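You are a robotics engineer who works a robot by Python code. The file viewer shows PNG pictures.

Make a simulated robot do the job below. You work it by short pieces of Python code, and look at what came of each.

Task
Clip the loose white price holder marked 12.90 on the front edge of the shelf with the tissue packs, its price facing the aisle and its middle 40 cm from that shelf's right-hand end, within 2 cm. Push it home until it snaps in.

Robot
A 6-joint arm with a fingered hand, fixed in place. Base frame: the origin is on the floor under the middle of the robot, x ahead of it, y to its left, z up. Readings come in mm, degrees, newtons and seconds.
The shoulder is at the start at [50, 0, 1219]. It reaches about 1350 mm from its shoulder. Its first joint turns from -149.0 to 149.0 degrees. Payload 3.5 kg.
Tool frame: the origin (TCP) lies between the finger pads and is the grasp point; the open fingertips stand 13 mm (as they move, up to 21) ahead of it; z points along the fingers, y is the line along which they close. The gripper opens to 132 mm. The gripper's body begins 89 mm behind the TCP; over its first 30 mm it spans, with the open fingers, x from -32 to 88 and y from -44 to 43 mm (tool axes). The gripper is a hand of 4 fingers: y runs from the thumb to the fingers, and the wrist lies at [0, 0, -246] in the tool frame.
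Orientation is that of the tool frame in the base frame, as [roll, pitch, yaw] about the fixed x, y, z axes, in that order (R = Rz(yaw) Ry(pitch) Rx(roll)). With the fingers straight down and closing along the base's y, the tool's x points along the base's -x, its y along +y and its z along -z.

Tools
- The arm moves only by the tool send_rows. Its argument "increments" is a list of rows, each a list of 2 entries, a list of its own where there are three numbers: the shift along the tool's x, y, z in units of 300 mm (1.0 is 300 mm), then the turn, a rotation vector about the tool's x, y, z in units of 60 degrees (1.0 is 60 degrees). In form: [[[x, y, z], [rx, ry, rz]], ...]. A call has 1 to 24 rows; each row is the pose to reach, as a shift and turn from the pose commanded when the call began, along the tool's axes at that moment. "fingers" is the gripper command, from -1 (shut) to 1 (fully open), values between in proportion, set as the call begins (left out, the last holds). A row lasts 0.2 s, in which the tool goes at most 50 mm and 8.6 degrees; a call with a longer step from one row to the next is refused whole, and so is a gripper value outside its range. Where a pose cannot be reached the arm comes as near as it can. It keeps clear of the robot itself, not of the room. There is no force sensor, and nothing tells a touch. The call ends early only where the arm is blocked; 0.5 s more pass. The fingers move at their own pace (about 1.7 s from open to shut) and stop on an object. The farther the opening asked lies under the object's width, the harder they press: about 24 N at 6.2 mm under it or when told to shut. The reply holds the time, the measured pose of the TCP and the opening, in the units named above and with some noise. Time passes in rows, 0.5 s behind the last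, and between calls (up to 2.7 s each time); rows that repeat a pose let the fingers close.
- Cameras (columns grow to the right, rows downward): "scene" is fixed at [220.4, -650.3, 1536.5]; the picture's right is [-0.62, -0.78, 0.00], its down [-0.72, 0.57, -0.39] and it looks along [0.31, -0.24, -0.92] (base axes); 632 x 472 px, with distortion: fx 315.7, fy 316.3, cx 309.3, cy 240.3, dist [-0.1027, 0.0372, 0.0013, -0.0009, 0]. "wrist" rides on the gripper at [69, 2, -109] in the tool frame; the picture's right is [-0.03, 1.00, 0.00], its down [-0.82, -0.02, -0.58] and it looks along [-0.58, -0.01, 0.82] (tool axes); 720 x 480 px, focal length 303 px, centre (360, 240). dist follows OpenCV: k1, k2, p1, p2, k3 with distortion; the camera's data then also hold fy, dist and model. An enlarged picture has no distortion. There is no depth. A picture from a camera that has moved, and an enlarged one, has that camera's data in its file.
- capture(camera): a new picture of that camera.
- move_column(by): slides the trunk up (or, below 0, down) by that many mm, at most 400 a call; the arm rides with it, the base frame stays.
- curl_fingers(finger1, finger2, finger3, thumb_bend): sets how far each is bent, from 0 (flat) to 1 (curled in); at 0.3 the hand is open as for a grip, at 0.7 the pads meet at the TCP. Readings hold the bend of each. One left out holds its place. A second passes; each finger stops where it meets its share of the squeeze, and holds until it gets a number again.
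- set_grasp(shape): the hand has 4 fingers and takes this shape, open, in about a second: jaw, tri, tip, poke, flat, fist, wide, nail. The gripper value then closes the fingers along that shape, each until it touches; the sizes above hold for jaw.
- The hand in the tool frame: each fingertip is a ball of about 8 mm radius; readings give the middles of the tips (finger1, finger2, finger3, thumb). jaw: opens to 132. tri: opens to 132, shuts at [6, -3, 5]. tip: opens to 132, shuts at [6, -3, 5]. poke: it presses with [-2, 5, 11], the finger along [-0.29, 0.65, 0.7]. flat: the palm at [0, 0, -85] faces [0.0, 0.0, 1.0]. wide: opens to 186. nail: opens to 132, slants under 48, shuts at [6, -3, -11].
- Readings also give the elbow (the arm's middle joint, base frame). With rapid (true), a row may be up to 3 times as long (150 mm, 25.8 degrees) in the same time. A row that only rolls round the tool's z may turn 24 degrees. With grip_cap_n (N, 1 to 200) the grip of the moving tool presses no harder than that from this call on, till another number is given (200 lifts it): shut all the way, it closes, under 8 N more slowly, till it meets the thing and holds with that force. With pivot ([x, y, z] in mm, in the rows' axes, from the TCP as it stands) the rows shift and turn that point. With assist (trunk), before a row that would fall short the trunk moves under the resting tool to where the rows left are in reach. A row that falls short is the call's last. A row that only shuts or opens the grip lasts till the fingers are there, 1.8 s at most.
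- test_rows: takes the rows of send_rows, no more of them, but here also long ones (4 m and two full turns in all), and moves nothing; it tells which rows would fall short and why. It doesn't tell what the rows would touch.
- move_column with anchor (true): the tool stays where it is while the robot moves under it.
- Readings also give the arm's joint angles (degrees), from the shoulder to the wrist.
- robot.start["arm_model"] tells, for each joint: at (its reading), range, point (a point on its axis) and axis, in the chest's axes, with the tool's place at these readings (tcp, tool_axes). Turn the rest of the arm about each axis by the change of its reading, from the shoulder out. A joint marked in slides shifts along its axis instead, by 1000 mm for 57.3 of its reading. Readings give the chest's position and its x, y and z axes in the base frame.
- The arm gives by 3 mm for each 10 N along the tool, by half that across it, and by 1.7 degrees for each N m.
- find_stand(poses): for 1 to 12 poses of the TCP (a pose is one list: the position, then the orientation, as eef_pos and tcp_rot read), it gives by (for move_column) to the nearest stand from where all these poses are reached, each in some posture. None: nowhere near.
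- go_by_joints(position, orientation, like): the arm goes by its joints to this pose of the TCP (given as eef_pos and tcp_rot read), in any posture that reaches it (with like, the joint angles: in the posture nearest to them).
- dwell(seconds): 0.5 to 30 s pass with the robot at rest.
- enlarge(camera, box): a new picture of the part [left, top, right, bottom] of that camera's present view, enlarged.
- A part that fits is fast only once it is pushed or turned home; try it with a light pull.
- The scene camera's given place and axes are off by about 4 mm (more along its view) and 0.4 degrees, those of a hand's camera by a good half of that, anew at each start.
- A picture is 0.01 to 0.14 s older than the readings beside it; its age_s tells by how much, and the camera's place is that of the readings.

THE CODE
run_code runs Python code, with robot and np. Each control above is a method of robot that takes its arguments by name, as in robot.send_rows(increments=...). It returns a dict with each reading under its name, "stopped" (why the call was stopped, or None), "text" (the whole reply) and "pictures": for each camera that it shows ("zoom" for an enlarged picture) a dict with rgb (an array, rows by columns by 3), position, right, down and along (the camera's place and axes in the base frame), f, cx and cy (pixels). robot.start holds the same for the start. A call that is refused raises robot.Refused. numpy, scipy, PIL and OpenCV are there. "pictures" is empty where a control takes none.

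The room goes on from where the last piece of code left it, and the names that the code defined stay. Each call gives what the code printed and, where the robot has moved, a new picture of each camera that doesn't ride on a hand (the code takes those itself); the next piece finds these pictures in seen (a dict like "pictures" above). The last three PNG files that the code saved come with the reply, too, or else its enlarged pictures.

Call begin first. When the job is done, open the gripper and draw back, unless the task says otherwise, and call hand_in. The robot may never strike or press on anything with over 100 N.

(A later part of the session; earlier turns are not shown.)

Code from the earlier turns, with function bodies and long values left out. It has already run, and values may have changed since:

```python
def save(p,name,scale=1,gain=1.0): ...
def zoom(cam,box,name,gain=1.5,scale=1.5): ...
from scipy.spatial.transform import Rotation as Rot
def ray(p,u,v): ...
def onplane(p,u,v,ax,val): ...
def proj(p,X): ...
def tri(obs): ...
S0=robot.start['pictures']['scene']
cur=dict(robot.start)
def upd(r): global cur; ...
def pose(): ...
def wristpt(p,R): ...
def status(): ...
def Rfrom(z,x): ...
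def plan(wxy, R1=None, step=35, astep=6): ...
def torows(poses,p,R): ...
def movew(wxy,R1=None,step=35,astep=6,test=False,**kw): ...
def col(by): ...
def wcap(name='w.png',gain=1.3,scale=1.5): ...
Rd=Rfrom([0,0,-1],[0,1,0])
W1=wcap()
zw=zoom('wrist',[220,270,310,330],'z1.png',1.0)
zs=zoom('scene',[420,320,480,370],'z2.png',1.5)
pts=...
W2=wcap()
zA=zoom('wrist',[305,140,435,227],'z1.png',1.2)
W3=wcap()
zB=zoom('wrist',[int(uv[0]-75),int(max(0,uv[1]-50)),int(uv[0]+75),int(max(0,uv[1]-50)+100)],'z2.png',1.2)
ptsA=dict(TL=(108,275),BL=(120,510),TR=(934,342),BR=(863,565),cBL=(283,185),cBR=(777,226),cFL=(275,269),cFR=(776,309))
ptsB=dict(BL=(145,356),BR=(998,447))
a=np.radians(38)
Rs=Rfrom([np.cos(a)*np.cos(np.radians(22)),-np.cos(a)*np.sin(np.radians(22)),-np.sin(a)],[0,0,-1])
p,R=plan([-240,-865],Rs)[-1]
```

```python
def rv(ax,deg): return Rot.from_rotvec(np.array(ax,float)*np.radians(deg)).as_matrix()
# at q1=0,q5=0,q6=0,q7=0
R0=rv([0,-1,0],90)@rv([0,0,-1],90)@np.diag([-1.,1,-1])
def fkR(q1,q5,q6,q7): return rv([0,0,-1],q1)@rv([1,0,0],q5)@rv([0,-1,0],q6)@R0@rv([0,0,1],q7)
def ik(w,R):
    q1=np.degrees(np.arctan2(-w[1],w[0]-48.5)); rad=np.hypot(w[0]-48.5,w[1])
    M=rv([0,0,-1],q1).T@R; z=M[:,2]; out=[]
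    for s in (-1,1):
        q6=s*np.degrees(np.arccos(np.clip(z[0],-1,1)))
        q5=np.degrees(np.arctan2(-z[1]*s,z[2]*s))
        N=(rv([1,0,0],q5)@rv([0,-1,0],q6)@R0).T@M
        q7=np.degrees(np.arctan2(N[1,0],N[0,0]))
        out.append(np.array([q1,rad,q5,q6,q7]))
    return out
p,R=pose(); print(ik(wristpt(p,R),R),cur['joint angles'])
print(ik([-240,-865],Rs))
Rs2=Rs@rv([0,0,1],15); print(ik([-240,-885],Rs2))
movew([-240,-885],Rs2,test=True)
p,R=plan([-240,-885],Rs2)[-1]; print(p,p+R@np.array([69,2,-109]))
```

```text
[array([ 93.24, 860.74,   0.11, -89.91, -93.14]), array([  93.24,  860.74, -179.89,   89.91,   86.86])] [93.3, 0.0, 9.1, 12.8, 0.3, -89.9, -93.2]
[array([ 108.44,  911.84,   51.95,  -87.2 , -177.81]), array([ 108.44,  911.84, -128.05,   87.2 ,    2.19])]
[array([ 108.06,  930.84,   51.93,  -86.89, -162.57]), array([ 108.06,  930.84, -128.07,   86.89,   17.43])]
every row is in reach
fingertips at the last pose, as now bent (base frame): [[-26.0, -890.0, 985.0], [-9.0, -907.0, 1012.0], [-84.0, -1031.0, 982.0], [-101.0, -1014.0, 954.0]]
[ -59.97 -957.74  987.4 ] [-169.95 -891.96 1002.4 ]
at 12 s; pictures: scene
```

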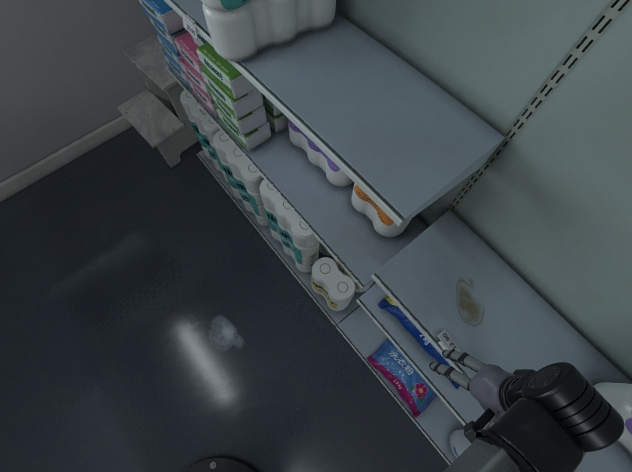

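```python
r=movew([-240,-885],Rs2,fingers=-1); status()
r=col(-135); status(); print(cur['fingertips'])
W4=wcap()
def zoomat(X,half,name,gain=1.2,cam='wrist',ref=None):
    if cam=='wrist':
        ref=robot.capture(camera='wrist')['pictures']['wrist']; Wd,H=720,480
    else: ref=S0; Wd,H=632,472
    u,v=proj(ref,X); hv=half*H/Wd
    u=min(max(u,half),Wd-half); v=min(max(v,hv),H-hv)
    return zoom(cam,[int(round(u-half)),int(round(v-hv)),int(round(u+half)),int(round(v+hv))],name,gain)
zC=zoomat([50,-932,795],60,'z1.png')
```

```text
t 15.7 tcp [ -57.5 -958.6  988. ] rot [161.6, 49.5, 134.3] wrist [-237.33 -885.68 1139.84] gap 51.5 q [108.0, 0.0, 11.2, 14.7, 51.8, -86.8, -162.4]
t 17.9 tcp [ -57.9 -959.5  852. ] rot [161.6, 49.5, 134.3] wrist [-237.73 -886.58 1003.84] gap 0.1 q [108.0, 0.0, 11.2, 14.7, 51.8, -86.8, -162.3]
[[17.1, 4.3, 4.8], [-17.4, 5.0, 5.1], [-18.1, -4.5, 5.2], [18.2, -5.4, 3.6]]
at 18 s; pictures: scene, w.png, z1.png
```

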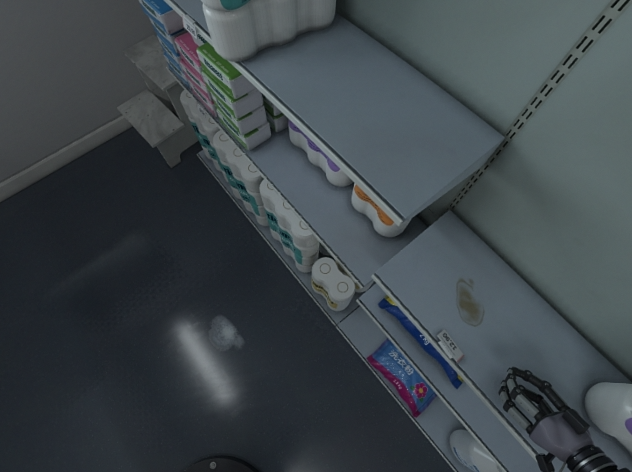

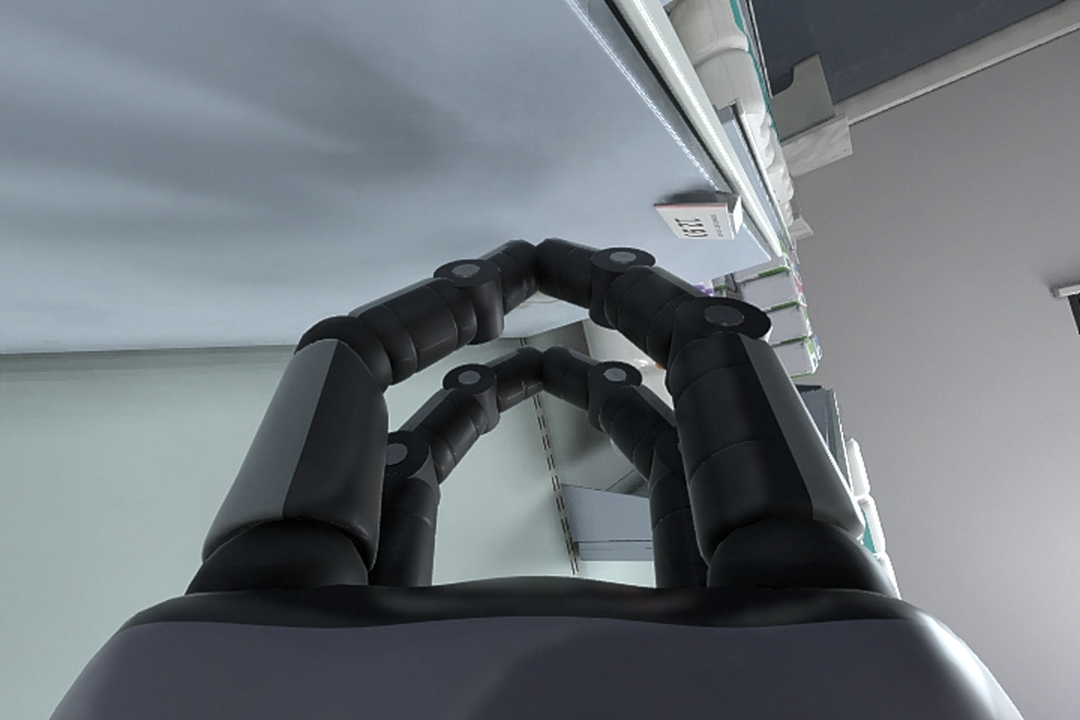

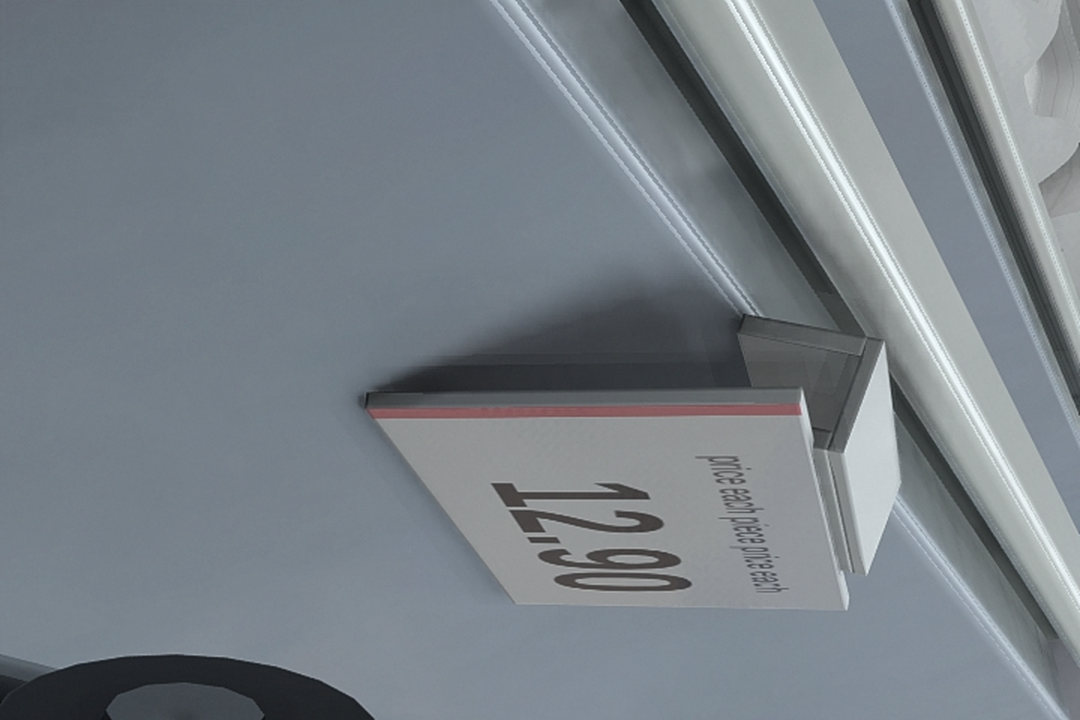

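```python
r=movew([-238,-905],Rs2); r=col(-22); status()
zD=zoomat([50,-932,795],50,'z1.png',1.6)
print(zC['position'],zD['position'])
```

```text
t 19.6 tcp [ -57.5 -977.4  831.6] rot [161.5, 49.6, 134.6] wrist [-238.11 -905.59  983.04] gap 0.1 q [107.7, 0.0, 11.7, 15.2, 52.1, -86.7, -162.5]
[-167.1 -893.5  867.5] [-168.3 -912.9  844.3]
at 20 s; pictures: scene, z1.png
```

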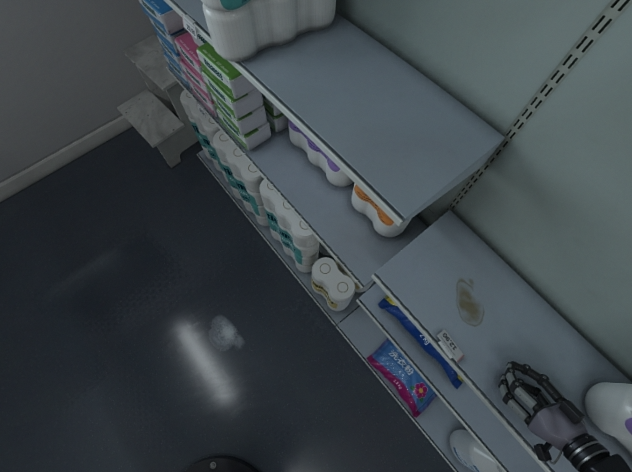

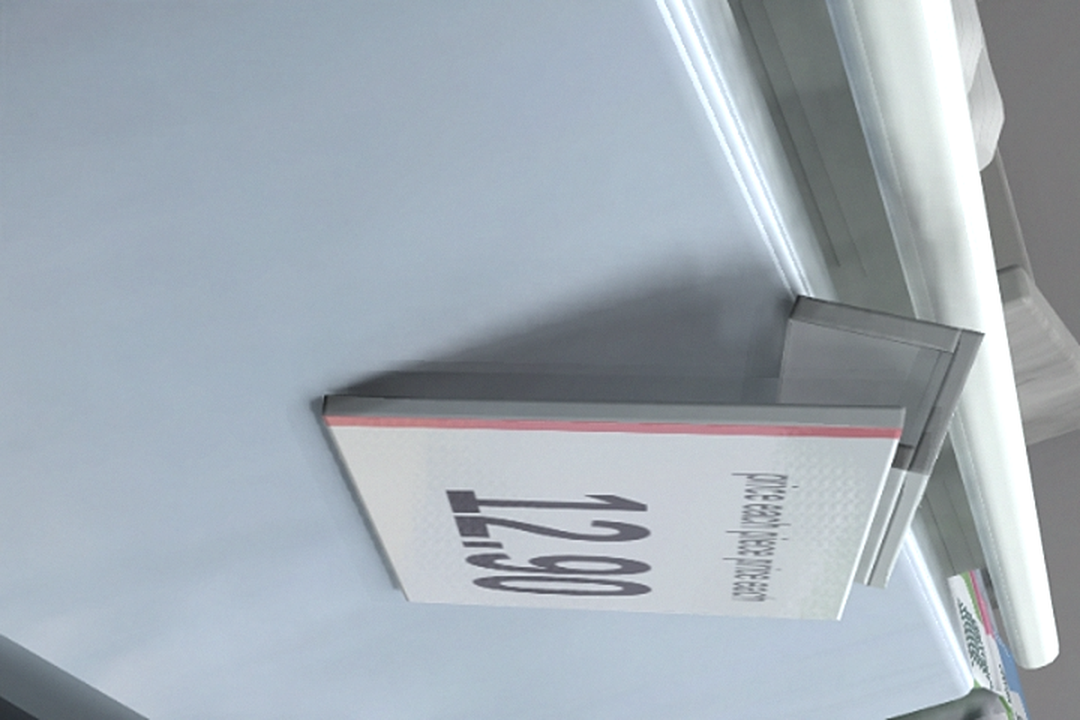

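```python
from scipy.optimize import least_squares
def adj(p,d):
    q=dict(p); M=np.column_stack([p['right'],p['down'],p['along']])
    U,_,Vt=np.linalg.svd(M); M=U@Vt
    q['position']=np.array(p['position'])+M@d[:3]
    M=M@Rot.from_rotvec(np.radians(d[3:6])).as_matrix()
    q['right'],q['down'],q['along']=M.T
    return q
views=dict(zw=zw,zs=zs,zA=zA,zB=zB,zC=zC,zD=zD)
O={'zw':{k:v[0] for k,v in pts.items()},'zs':{k:v[1] for k,v in pts.items()},'zA':ptsA,'zB':ptsB,
 'zC':dict(TL=(799,404),BL=(366,408),TLb=(802,388),BLb=(366,392),TR=(848,611),BR=(514,604),cBL=(884,340),cFL=(843,452),tipO=(745,314),tipI=(738,333),inB=(861,355),cFR=(867,575),cBR=(900,484)),
 'zD':dict(TL=(901,428),TLb=(905,408),BL=(325,416),BLb=(326,395),TR=(839,620),BR=(410,601),cBL=(984,334),cFL=(923,476),tipO=(798,295),tipI=(790,318),inB=(951,352),cFR=(885,588))}
# holder frame: X to the reader's right, Y plate up, Z plate normal; origin top middle of face
def model(m):
    Wp,Hp,t,Wc=m[:4]; cB,cF,tO,tI,iB=m[4:14].reshape(5,2)
    return dict(TL=[-Wp/2,0,0],TR=[Wp/2,0,0],BL=[-Wp/2,-Hp,0],BR=[Wp/2,-Hp,0],TLb=[-Wp/2,0,-t],BLb=[-Wp/2,-Hp,-t],
      cBL=[-Wc/2,*cB],cBR=[Wc/2,*cB],cFL=[-Wc/2,*cF],cFR=[Wc/2,*cF],tipO=[-Wc/2,*tO],tipI=[-Wc/2,*tI],inB=[-Wc/2,*iB])
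vn=list(views)
def res(x):
    m=x[:14]; T=x[14:17]; Rh=Rot.from_rotvec(x[17:20]).as_matrix(); mount=x[20:26]; D=x[26:].reshape(-1,6)
    M=model(m); out=[]
    for i,n in enumerate(vn):
        c=adj(views[n],D[i]+(0 if n=='zs' else mount))
        for k,uv in O[n].items(): out+=list((proj(c,T+Rh@np.array(M[k]))*1.5-uv)/2)
        out+=list(D[i]/([4,4,6,.4,.4,.4] if n=='zs' else [.7,.7,.7,.15,.15,.15]))
    out+=list(mount/[2,2,3,.25,.25,.25])
    return np.array(out)
x0=np.r_[72,31,1.3,44,2,-8,1,-1,-8,-10,-8,-9,0,-7, 62,-924,797, np.radians([20,0,-5]),np.zeros(6),np.zeros(6*len(vn))]
sol=least_squares(res,x0); x=sol.x
print(sol.cost,len(sol.fun)); print('model',x[:14]); print('T',x[14:17],Rot.from_rotvec(x[17:20]).as_euler('xyz',degrees=True)); print('mount',x[20:26]); print(x[26:].reshape(-1,6))
Hm=x[:14].copy(); HT=x[14:17].copy(); HR=Rot.from_rotvec(x[17:20]).as_matrix()
for k,v in model(Hm).items(): print(k,np.array(v),HT+HR@np.array(v))
cov=np.linalg.inv(sol.jac.T@sol.jac); print(np.sqrt(np.diag(cov))[:26])
```

```text
18.026868749226022 144
model [ 69.96  29.86   1.14  42.11   3.83  -8.22   2.04  -0.23  -6.01 -10.33  -6.28  -8.99   2.37  -7.19]
T [  65.66 -914.58  808.77] [21.12  0.17 -6.24]
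mount [ 0.52  0.   -6.39  0.06 -0.11 -0.07]
[[-0.65  0.14 -0.11 -0.02 -0.14  0.03]
 [-1.94 -0.16  1.18 -0.07 -0.18  0.33]
 [ 0.74 -0.09  0.05  0.02  0.09  0.01]
 [ 0.08  0.18 -0.09 -0.02  0.01  0.01]
 [-0.44 -0.44  0.15  0.05  0.   -0.03]
 [ 0.32  0.21 -0.35 -0.01 -0.01 -0.04]]
TL [-34.98   0.     0.  ] [  30.89 -910.78  808.88]
TR [34.98  0.    0.  ] [ 100.43 -918.38  808.67]
BL [-34.98 -29.86   0.  ] [  27.83 -938.46  798.12]
BR [ 34.98 -29.86   0.  ] [  97.38 -946.06  797.91]
TLb [-34.98   0.    -1.14] [  30.93 -910.37  807.82]
BLb [-34.98 -29.86  -1.14] [  27.87 -938.05  797.06]
cBL [-21.05   3.83  -8.22] [  45.42 -905.79  802.55]
cBR [21.05  3.83 -8.22] [  87.28 -910.36  802.42]
cFL [-21.05   2.04  -0.23] [  44.95 -910.32  809.36]
cFR [21.05  2.04 -0.23] [  86.81 -914.89  809.23]
tipO [-21.05  -6.01 -10.33] [  44.49 -914.16  797.03]
tipI [-21.05  -6.28  -8.99] [  44.41 -914.89  798.19]
inB [-21.05   2.37  -7.19] [  45.23 -907.52  802.98]
[0.26 0.15 0.08 0.18 0.09 0.1  0.08 0.08 0.11 0.11 0.11 0.11 0.1  0.11 1.34 1.23 1.54 0.   0.   0.   1.34 1.68 1.27 0.16 0.16 0.15]
at 20 s; pictures: none, as the robot has not moved
```

```python
r=col(150)
A=[]
for i in range(10):
    r=upd(robot.dwell(seconds=0.5)); p,R=pose(); c=robot.capture(camera='wrist')['pictures']['wrist']
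    A.append(np.r_[p,r['tcp_rot'],R.T@(c['position']-p),np.degrees(Rot.from_matrix(R.T@np.column_stack([c['right'],c['down'],c['along']])).as_rotvec())])
A=np.array(A); print(A); print(A.mean(0),A.std(0))
for sh in ('tri','tip','nail'):
    r=upd(robot.set_grasp(shape=sh)); print(sh,r['fingertips'],r['finger_gap'])
    r=upd(robot.send_rows(increments=[[[0,0,0],[0,0,0]]]*3,fingers=0.06 if sh!='nail' else -0.4)); print(sh,r['fingertips'],r['finger_gap'],r['bend'])
    wcap(sh+'.png',1.5,1.3)
```

```text
[[ -56.5  -978.2   980.7   161.6    49.9   134.6    68.69    1.45 -109.7   -27.34  -27.85   88.34]
 [ -56.5  -978.2   980.7   161.6    49.9   134.6    68.69    1.45 -109.7   -27.34  -27.85   88.34]
 [ -56.5  -978.2   980.7   161.6    49.9   134.6    68.69    1.45 -109.7   -27.34  -27.84   88.33]
 [ -56.5  -978.2   980.7   161.6    49.9   134.6    68.69    1.45 -109.7   -27.34  -27.85   88.34]
 [ -56.5  -978.2   980.7   161.6    49.9   134.6    68.69    1.45 -109.7   -27.34  -27.85   88.34]
 [ -56.5  -978.2   980.7   161.5    49.8   134.4    68.8     1.16 -109.64  -27.45  -27.8    88.19]
 [ -56.5  -978.2   980.7   161.5    49.8   134.5    68.84    1.38 -109.61  -27.39  -27.9    88.23]
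 [ -56.5  -978.2   980.7   161.5    49.8   134.5    68.84    1.38 -109.61  -27.4   -27.89   88.23]
 [ -56.5  -978.2   980.7   161.5    50.    134.5    68.47    1.46 -109.84  -27.24  -27.76   88.32]
 [ -56.5  -978.2   980.7   161.5    49.8   134.5    68.84    1.38 -109.61  -27.4   -27.89   88.23]]
[ -56.5  -978.2   980.7   161.55   49.87  134.54   68.73    1.4  -109.68  -27.36  -27.85   88.29] [0.   0.   0.   0.05 0.06 0.07 0.11 0.09 0.07 0.05 0.04 0.06]
tri [[18.5, 69.2, 7.5], [-17.9, 71.3, 5.5], [-18.1, -71.5, 6.0], [18.3, -71.4, 6.4]] 123.0
tri [[18.0, 43.3, 5.1], [-18.0, 42.7, 6.0], [-17.9, -42.9, 6.3], [18.3, -42.7, 4.5]] 69.7 [0.49, 0.49, 0.49, 0.49]
tip [[17.9, 73.4, 5.2], [-17.3, 73.4, 5.8], [-17.8, -73.9, 6.5], [18.1, -73.8, 6.2]] 130.6
tip [[17.7, 42.9, 5.5], [-18.5, 42.8, 4.8], [-17.9, -42.7, 5.3], [17.7, -42.6, 5.3]] 69.3 [0.49, 0.49, 0.49, 0.49]
nail [[17.9, 72.6, 5.0], [-18.2, 73.1, 5.2], [-18.0, -73.0, 4.3], [18.7, -73.3, 6.7]] 127.9
nail [[17.4, 27.8, -11.2], [-18.2, 27.1, -10.7], [-18.0, -26.9, -11.5], [18.4, -27.6, -9.8]] 39.4 [0.62, 0.63, 0.63, 0.47]
at 37 s; pictures: scene, tri.png, tip.png, nail.png
```

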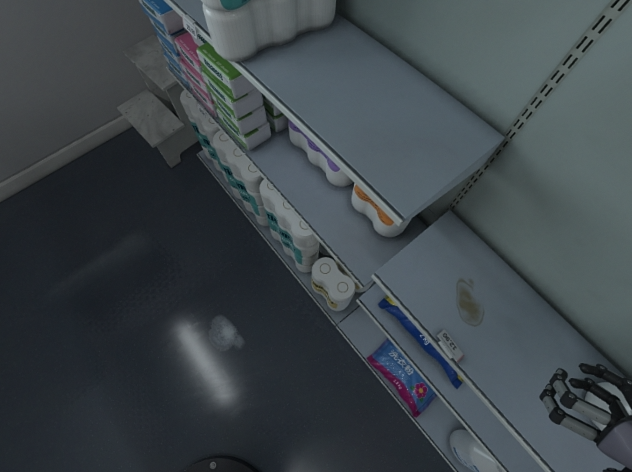

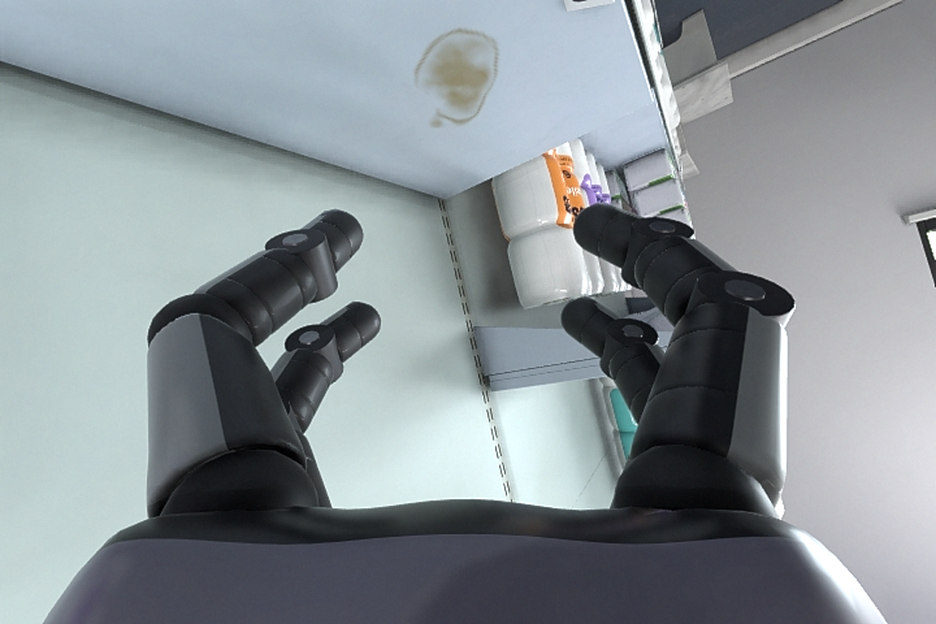

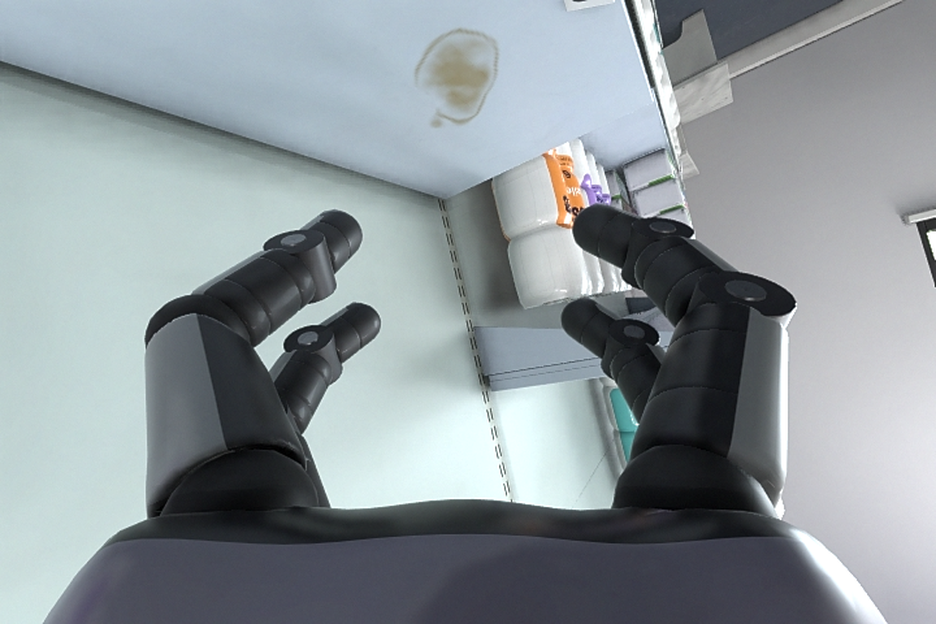

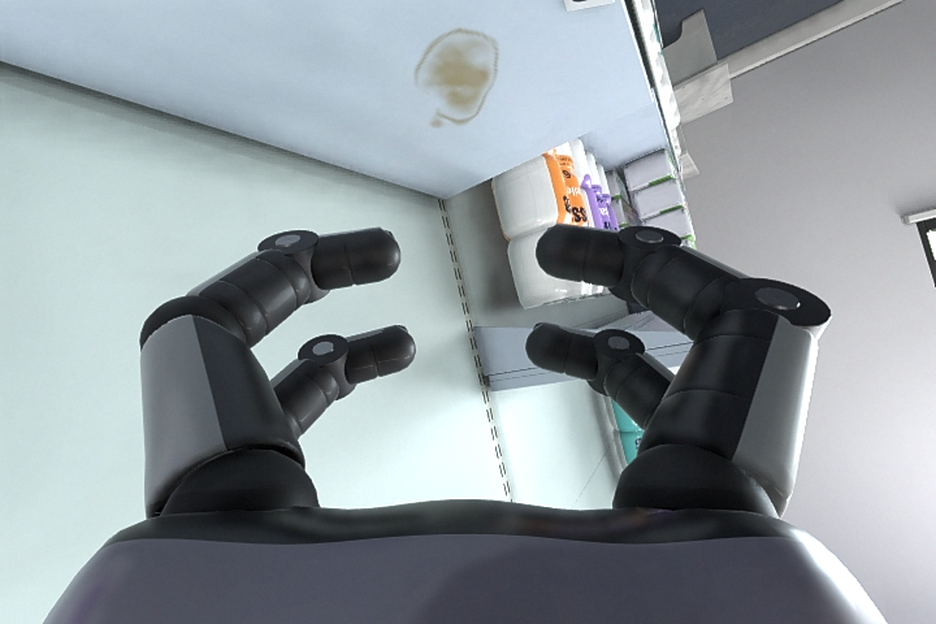

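```python
r=upd(robot.set_grasp(shape='jaw')); status()
r=movew([0,-880],Rd); status()
Rx=Rfrom([0,0,-1],[1,0,0]); r=movew([70,-930],Rx); status()
zE=zoomat([65,-925,803],65,'z1.png',1.4)
Ry=Rfrom([0,0,-1],[0,-1,0]); r=movew([65,-930],Ry); status()
zF=zoomat([65,-925,803],65,'z2.png',1.4)
```

```text
t 37.5 tcp [ -56.5 -978.2  980.7] rot [161.5, 49.7, 134.5] wrist [-237.17 -905.89 1131.83] gap 128.1 q [107.7, 0.0, 11.7, 15.2, 52.2, -86.8, -162.5]
t 41.0 tcp [  -1.2 -879.6  885.7] rot [179.9, 0.1, 89.8] wrist [  -1.63 -879.17 1132.1 ] gap 130.9 q [93.4, 0.0, 9.8, 13.2, 0.1, -90.0, -93.3]
t 44.3 tcp [  70.1 -930.3  887. ] rot [-179.9, 0.4, 0.2] wrist [  71.82 -930.72 1133.39] gap 130.9 q [88.7, 0.0, 11.4, 14.5, -0.4, -90.0, 1.2]
t 47.9 tcp [  64.7 -931.1  885.7] rot [-179.6, 0.0, -90.2] wrist [  62.98 -931.09 1132.09] gap 130.9 q [89.2, 0.0, 11.4, 14.3, 0.4, -90.0, 90.9]
at 48 s; pictures: scene, z1.png, z2.png
```

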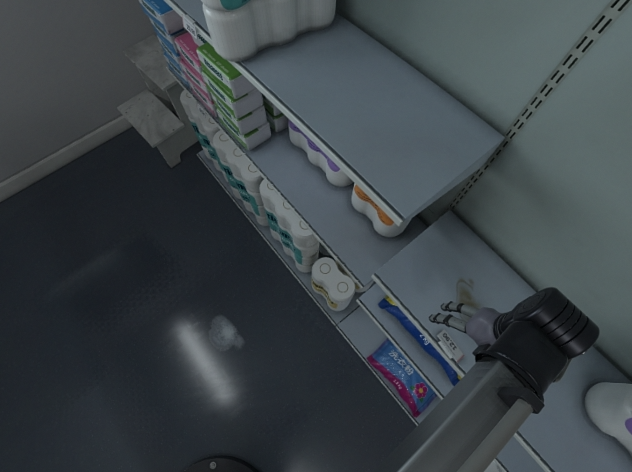

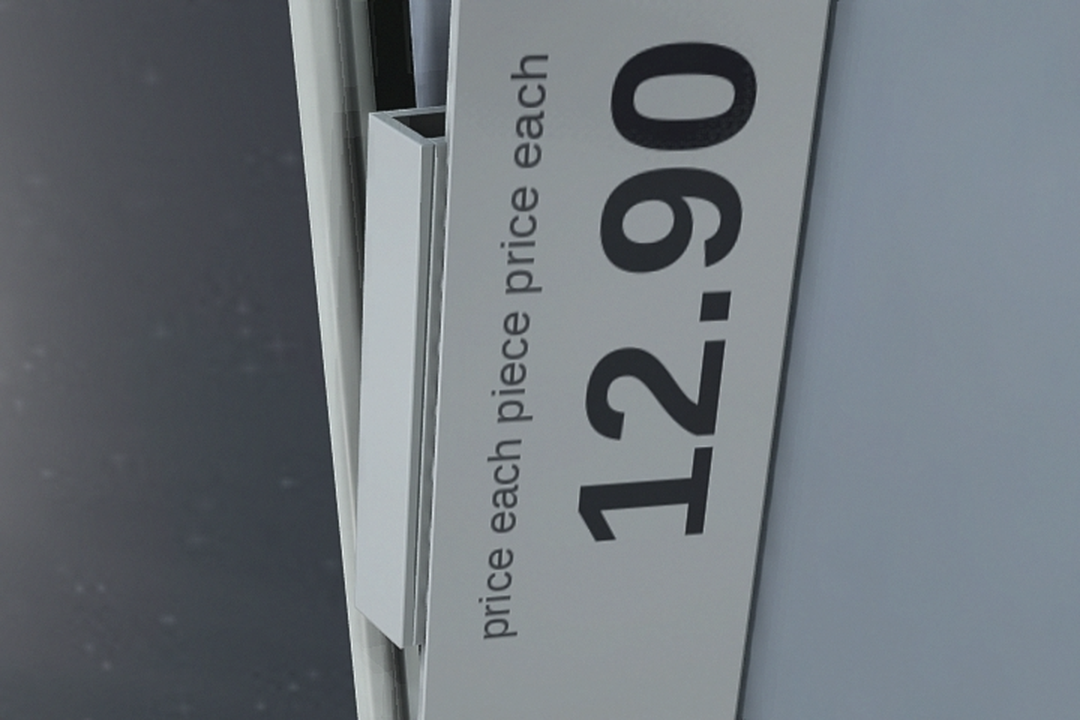

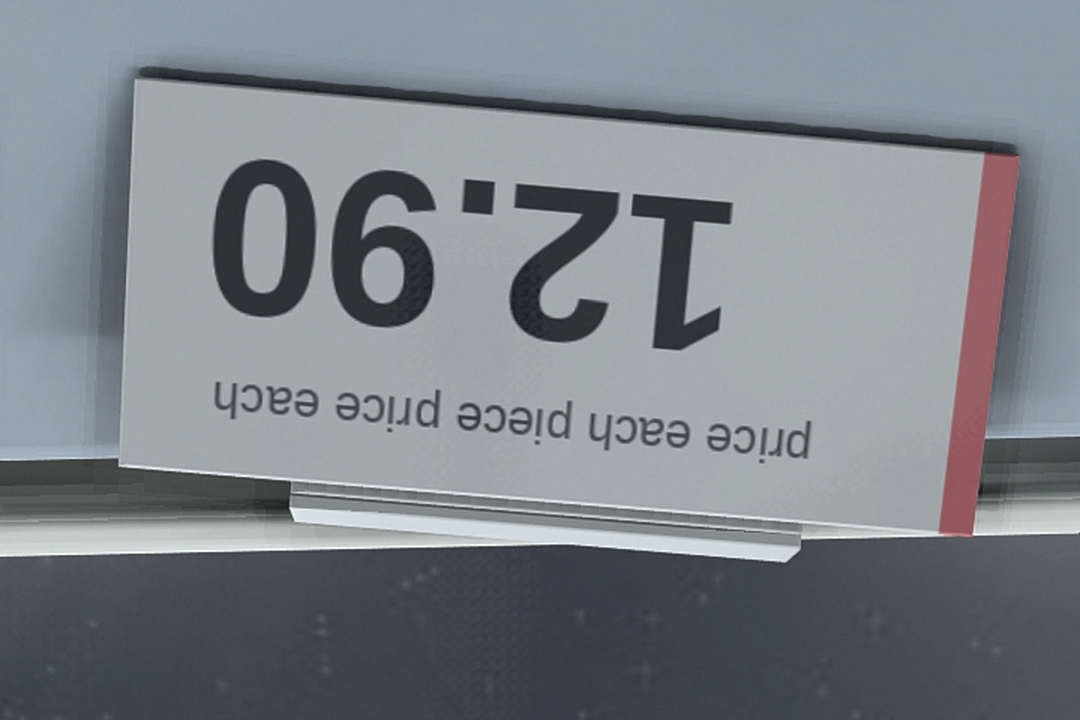

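```python
views.update(zE=zE,zF=zF)
O['zE']=dict(cBR=(370,112),cFR=(423,147),cBL=(356,605),cFL=(404,648))
O['zF']=dict(BR=(135,79),BL=(1020,156),TR=(119,465),TL=(972,537),cFR=(289,507),cFL=(801,548),cBR=(294,521),cBL=(786,562))
vn=list(views)
def fit():
    global x,Hm,HT,HR,mount
    x0=np.r_[x[:26],np.zeros(6*len(vn))]
    sol=least_squares(res,x0); x=sol.x
    print(sol.cost,len(sol.fun)); print('model',x[:14]); print('T',x[14:17],Rot.from_rotvec(x[17:20]).as_euler('xyz',degrees=True)); print('mount',x[20:26]); print(x[26:].reshape(-1,6))
    Hm=x[:14].copy(); HT=x[14:17].copy(); HR=Rot.from_rotvec(x[17:20]).as_matrix(); mount=x[20:26].copy()
    cov=np.linalg.inv(sol.jac.T@sol.jac); print(np.sqrt(np.diag(cov))[14:26])
fit()
r=movew([65,-800],Rx); r=movew([150,-640],Rd); status()
Rv=Rfrom([0,-np.cos(np.radians(15)),-np.sin(np.radians(15))],[0,0,1])
print(ik([400,-520],Rv),ik([700,-600],Rv))
movew([400,-520],Rv,test=True)
```

```text
22.055204244161043 180
model [ 69.94  29.83   1.14  42.04   3.84  -8.23   2.06  -0.21  -6.   -10.33  -6.27  -8.99   2.37  -7.19]
T [  64.78 -915.65  809.85] [21.06  0.11 -6.28]
mount [-0.29  0.98 -6.61 -0.03 -0.12 -0.07]
[[-0.7   0.15 -0.   -0.02 -0.13  0.06]
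 [-1.23 -0.12  1.03 -0.04 -0.1   0.35]
 [ 0.72  0.    0.1   0.01  0.09  0.05]
 [ 0.05  0.3  -0.17 -0.03  0.    0.02]
 [-0.57 -0.43  0.13  0.06 -0.02 -0.05]
 [ 0.19  0.25 -0.38 -0.01 -0.02 -0.05]
 [-0.02 -0.29 -0.58  0.01 -0.02  0.  ]
 [ 0.28  0.14  0.54 -0.04  0.06 -0.06]]
[0.44 0.39 1.02 0.   0.   0.   0.62 0.94 1.04 0.14 0.14 0.12]
t 54.7 tcp [ 148.2 -640.   885.2] rot [-179.8, -0.3, 90.0] wrist [ 149.06 -641.29 1131.6 ] gap 130.9 q [81.2, 0.0, 3.6, 6.1, -0.1, -90.3, -81.3]
[array([ 55.94, 627.66, -64.43, -36.85, 159.05]), array([ 55.94, 627.66, 115.57,  36.85, -20.95])] [array([ 42.64, 885.69, -69.98, -49.13, 166.59]), array([ 42.64, 885.69, 110.02,  49.13, -13.41])]
would fall short: row 20, 21, 22, 23, 24 (row 20: joint 6 at its end (1 is at the shoulder); short by 10.0 mm and 4.0 degrees; another posture of the arm reaches the last pose; with assist the robot looks for a place from which the rows are in reach)
fingertips at the last pose, as now bent (base frame): [[326.0, -767.0, 1085.0], [326.0, -757.0, 1051.0], [474.0, -757.0, 1051.0], [474.0, -766.0, 1086.0]]
at 55 s; pictures: scene
```

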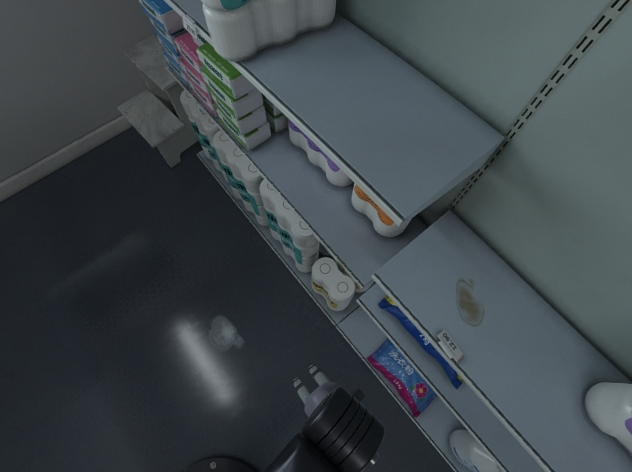

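```python
def qnow():
    p,R=pose(); s=ik(wristpt(p,R),R); j=cur['joint angles']
    return min(s,key=lambda q:abs(q[2]-j[4])+abs(q[3]-j[5]))
def fk(q,z):
    R=fkR(q[0],*q[2:]); w=np.array([48.5+q[1]*np.cos(np.radians(q[0])),-q[1]*np.sin(np.radians(q[0])),z]); return w+246.4*R[:,2],R
def planq(q1,step=35,astep=6):
    p,R=pose(); z=wristpt(p,R)[2]; q0=qnow()
    for n in range(1,400):
        ps=[fk(q0+(q1-q0)*i/n,z) for i in range(n+1)]
        if all(np.linalg.norm(a[0]-b[0])<=step and np.degrees(Rot.from_matrix(a[1].T@b[1]).magnitude())<=astep for a,b in zip(ps,ps[1:])): return ps[1:]
def run(poses,**kw):
    p,R=pose()
    while poses:
        ch,poses=poses[:24],poses[24:]
        r=upd(robot.send_rows(increments=torows(ch,p,R),**kw))
        if r.get('stopped') or 'short' in r['text']: print(r['text']); return r
        p,R=ch[-1]
    return r
q=ik([380,-480],Rv)[0]; print(q)
ps=planq(q); T=np.array([a[0] for a in ps]); print(len(ps),T.min(0),T.max(0))
run(ps); status()
col(-330); status()
W5=wcap()
```

```text
[ 55.37 583.35 -64.76 -37.36 159.46]
39 [ 149.23 -733.99  885.36] [ 380.   -644.09 1067.82]
t 63.4 tcp [ 381.1 -717.1 1069.5] rot [-179.3, -75.1, -90.4] wrist [ 379.75 -478.99 1132.85] gap 130.9 q [55.4, 0.0, 1.8, 4.0, -64.6, -37.0, 159.4]
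t 67.5 tcp [ 381.7 -717.   739.5] rot [-179.7, -74.9, -90.2] wrist [ 381.24 -479.11  803.69] gap 130.9 q [55.5, 0.0, 1.8, 4.0, -64.4, -37.0, 159.1]
at 68 s; pictures: scene, w.png
```

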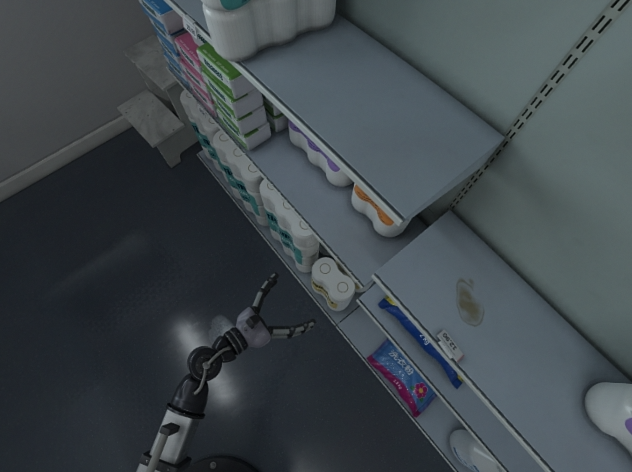

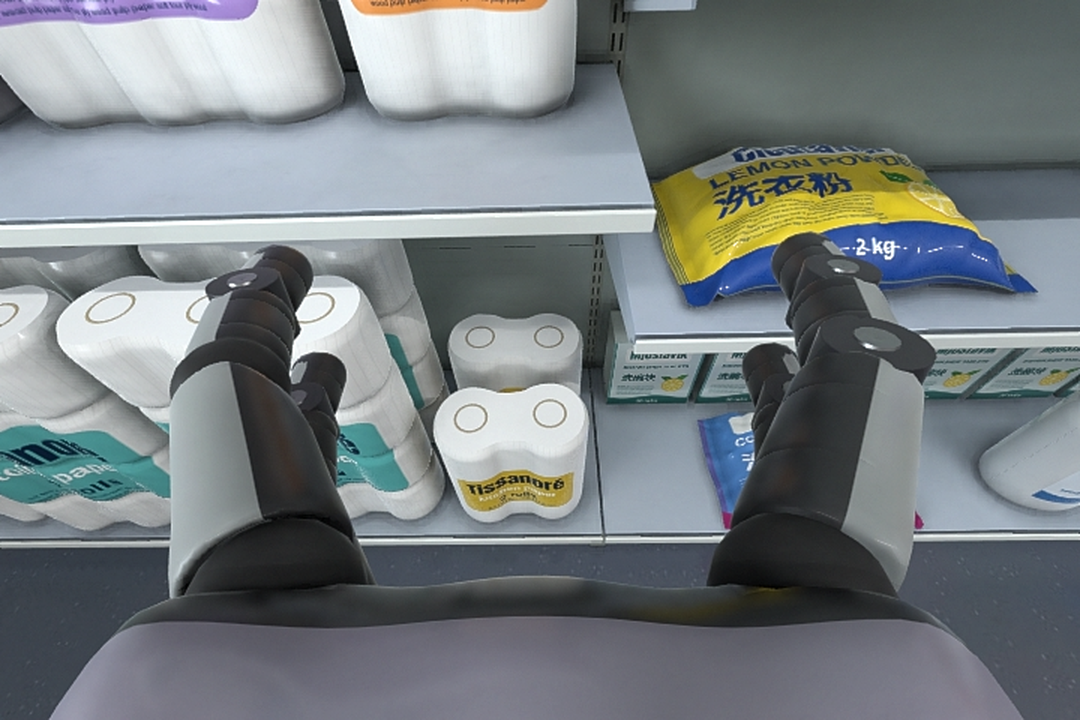

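```python
def cal(p): return adj(p,mount)
X,e=tri([(cal(W5),654/1.5,210/1.5),(cal(W1),637/1.5,343/1.5)]); print(X,e)
zG=zoomat(X,50,'z1.png',1.2)
Rv2=Rfrom([np.sin(np.radians(30)),-np.cos(np.radians(30)),0],[0,0,1])
print(ik([60,-600],Rv2))
Rv2=Rfrom([np.sin(np.radians(35)),-np.cos(np.radians(35)),-0.25],[0,0,1]); print(ik([80,-620],Rv2))
```

```text
[ 303.92 -908.74  657.78] [0.77 0.77]
[array([ 88.9 , 600.11,  90.  , -28.9 ,   0.  ]), array([  88.9 ,  600.11,  -90.  ,   28.9 , -180.  ])]
[array([ 87.09, 620.8 ,  64.8 , -34.72,  21.14]), array([  87.09,  620.8 , -115.2 ,   34.72, -158.86])]
at 68 s; pictures: z1.png
```

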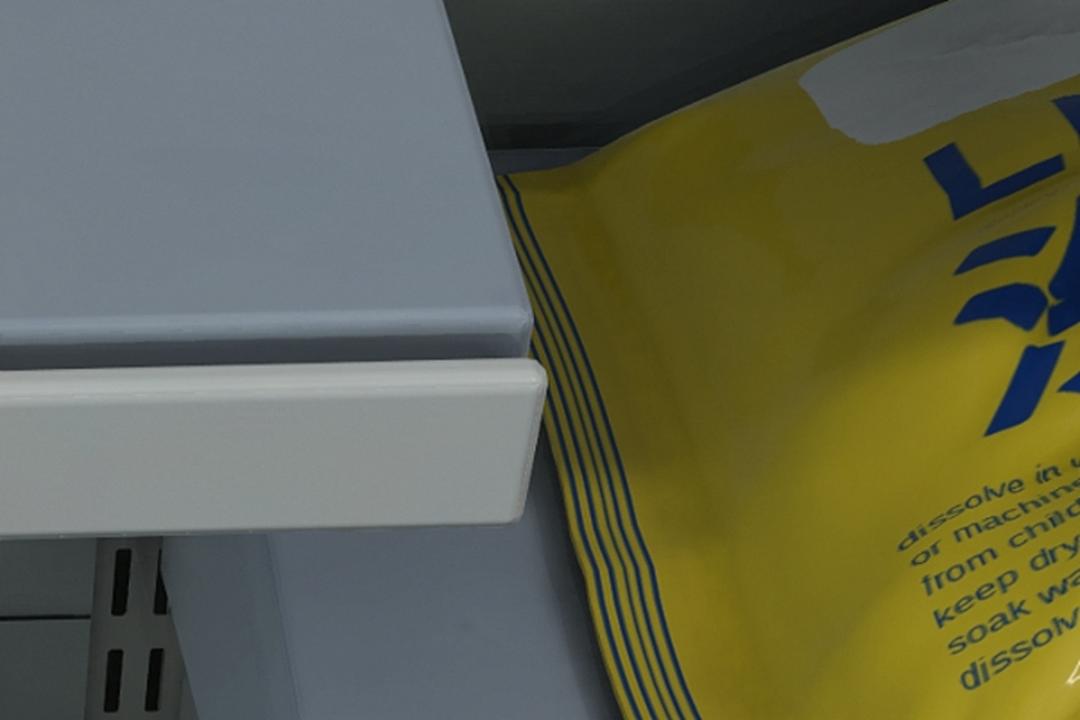

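```python
r=movew([175,-590],Rv); col(-75); status()
W6=wcap()
zH=zoomat([304,-910,650],45,'z1.png',1.4)
```

```text
t 70.7 tcp [ 172.6 -827.5  663.9] rot [-179.6, -75.1, -90.5] wrist [ 172.96 -589.38  727.26] gap 130.9 q [78.3, 0.0, 2.5, 4.5, -37.4, -18.9, 129.0]
at 71 s; pictures: scene, w.png, z1.png
```

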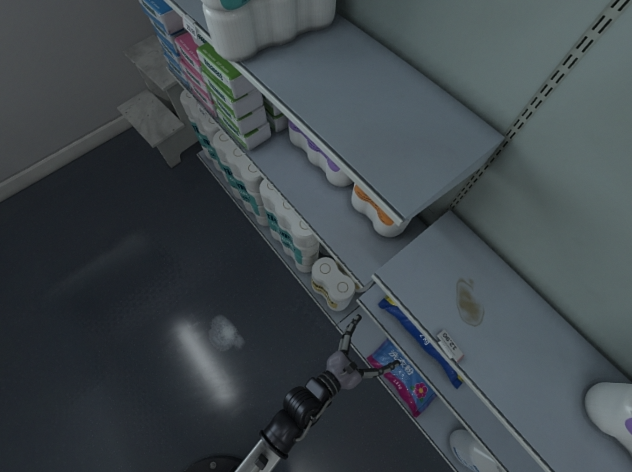

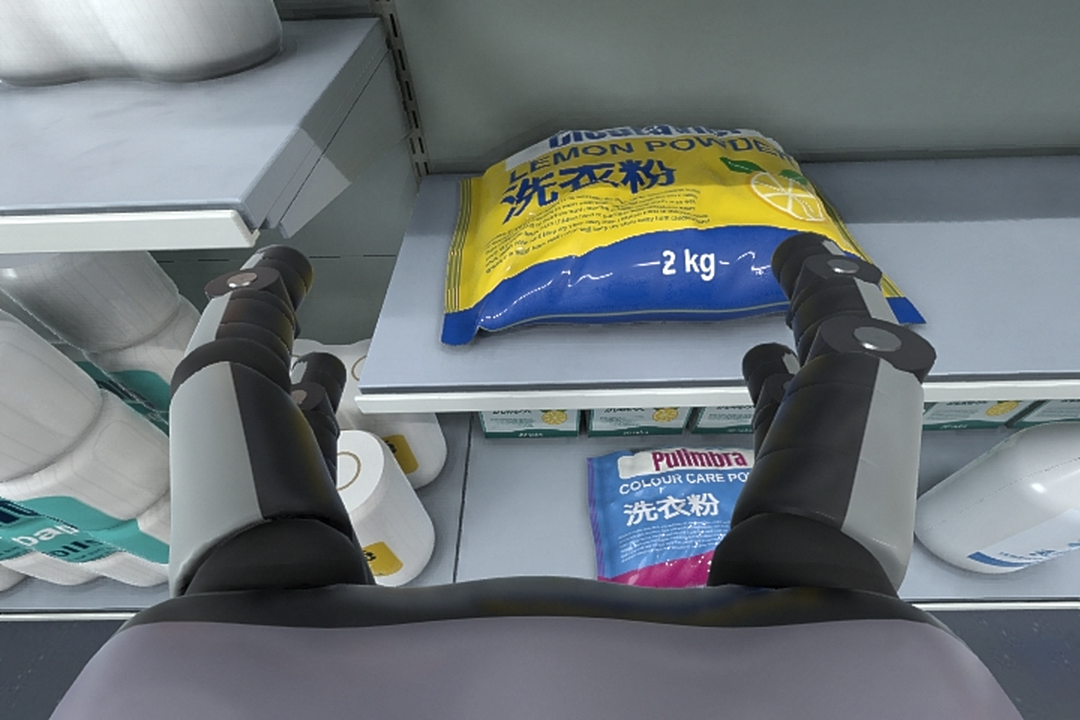

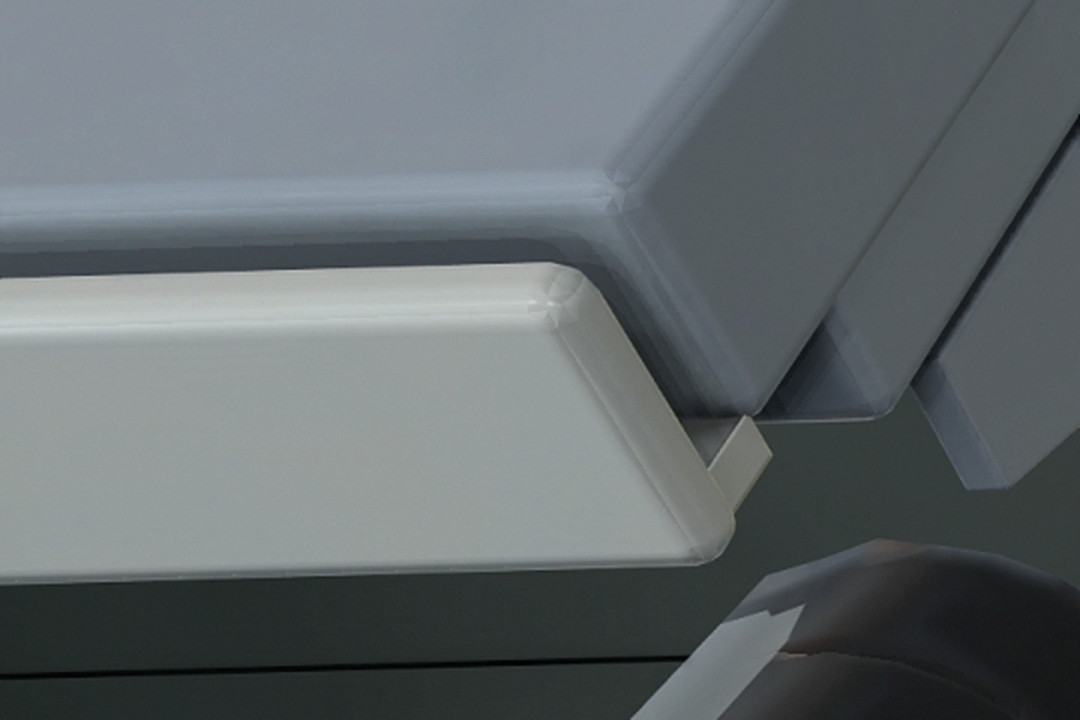

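```python
X,e=tri([(cal(zG),537/1.5,375/1.5),(cal(zH),551/1.5,306/1.5)]); print('rail top front corner',X,e)
X2,e=tri([(cal(zG),527/1.5,320/1.5),(cal(zH),617/1.5,194/1.5)]); print('board corner',X2,e)
X3,e=tri([(cal(zG),518/1.5,520/1.5),(cal(zH),702/1.5,562/1.5)]); print('rail bottom',X3,e)
xe=X[0]-0.6
for nm,uv in dict(topback=(580,270),back_mid=(660,385),front_mid=(630,440),botback=(735,520),bot=(720,555),web1=(745,415),web2=(773,454),web3=(708,467),web4=(735,510),board=(617,194),boardbot=(757,412)).items():
    print(nm,onplane(cal(zH),uv[0]/1.5,uv[1]/1.5,0,xe))
col(75)
r=movew([400,-540],Rv); r=movew([700,-540],Rv); status()
W7=wcap()
```

```text
rail top front corner [ 303.91 -907.3   657.14] [0.94 0.94]
board corner [ 303.59 -916.26  657.97] [0.62 0.62]
rail bottom [ 303.37 -906.03  641.5 ] [0.88 0.88]
topback [ 303.31 -909.55  656.76]
back_mid [ 303.31 -910.29  649.13]
front_mid [ 303.31 -905.71  648.7 ]
botback [ 303.31 -909.79  640.55]
bot [ 303.31 -907.08  640.12]
web1 [ 303.31 -915.38  643.75]
web2 [ 303.31 -915.78  640.84]
web3 [ 303.31 -910.18  643.85]
web4 [ 303.31 -910.25  640.9 ]
board [ 303.31 -915.53  657.69]
boardbot [ 303.31 -916.46  643.22]
t 76.7 tcp [ 699.5 -780.5  737.7] rot [-180.0, -74.9, -90.1] wrist [ 699.92 -542.61  801.89] gap 130.9 q [39.9, 0.0, 9.6, 11.3, -70.6, -51.9, 167.7]
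at 77 s; pictures: scene, w.png
```

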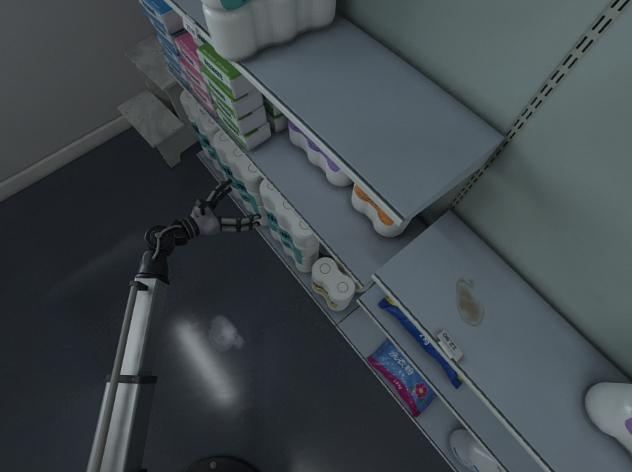

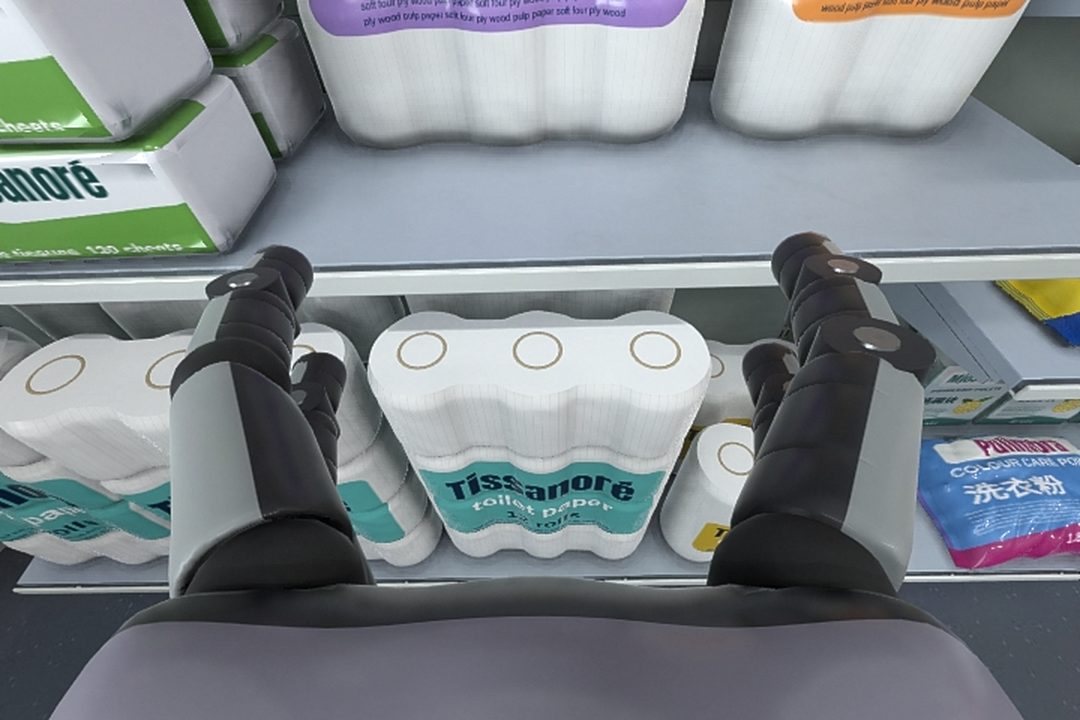

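```python
zR1=zoomat([703,-907,650],60,'z1.png',1.2)
r=movew([700,-625],Rv); status()
zR2=zoomat([703,-907,650],60,'z2.png',1.2)
col(-110); status()
zR3=zoomat([703,-907,650],60,'z3.png',1.2)
```

```text
t 78.4 tcp [ 700.7 -862.6  738.8] rot [-180.0, -75.0, -90.0] wrist [ 700.7  -624.6   802.57] gap 130.9 q [43.8, 0.0, 11.3, 13.0, -69.6, -48.2, 166.0]
t 80.2 tcp [ 702.2 -861.3  628.2] rot [-179.9, -74.9, -90.1] wrist [ 702.19 -623.41  692.39] gap 130.9 q [43.8, 0.0, 11.3, 13.0, -69.5, -48.2, 166.0]
at 80 s; pictures: scene, z1.png, z2.png, z3.png
```

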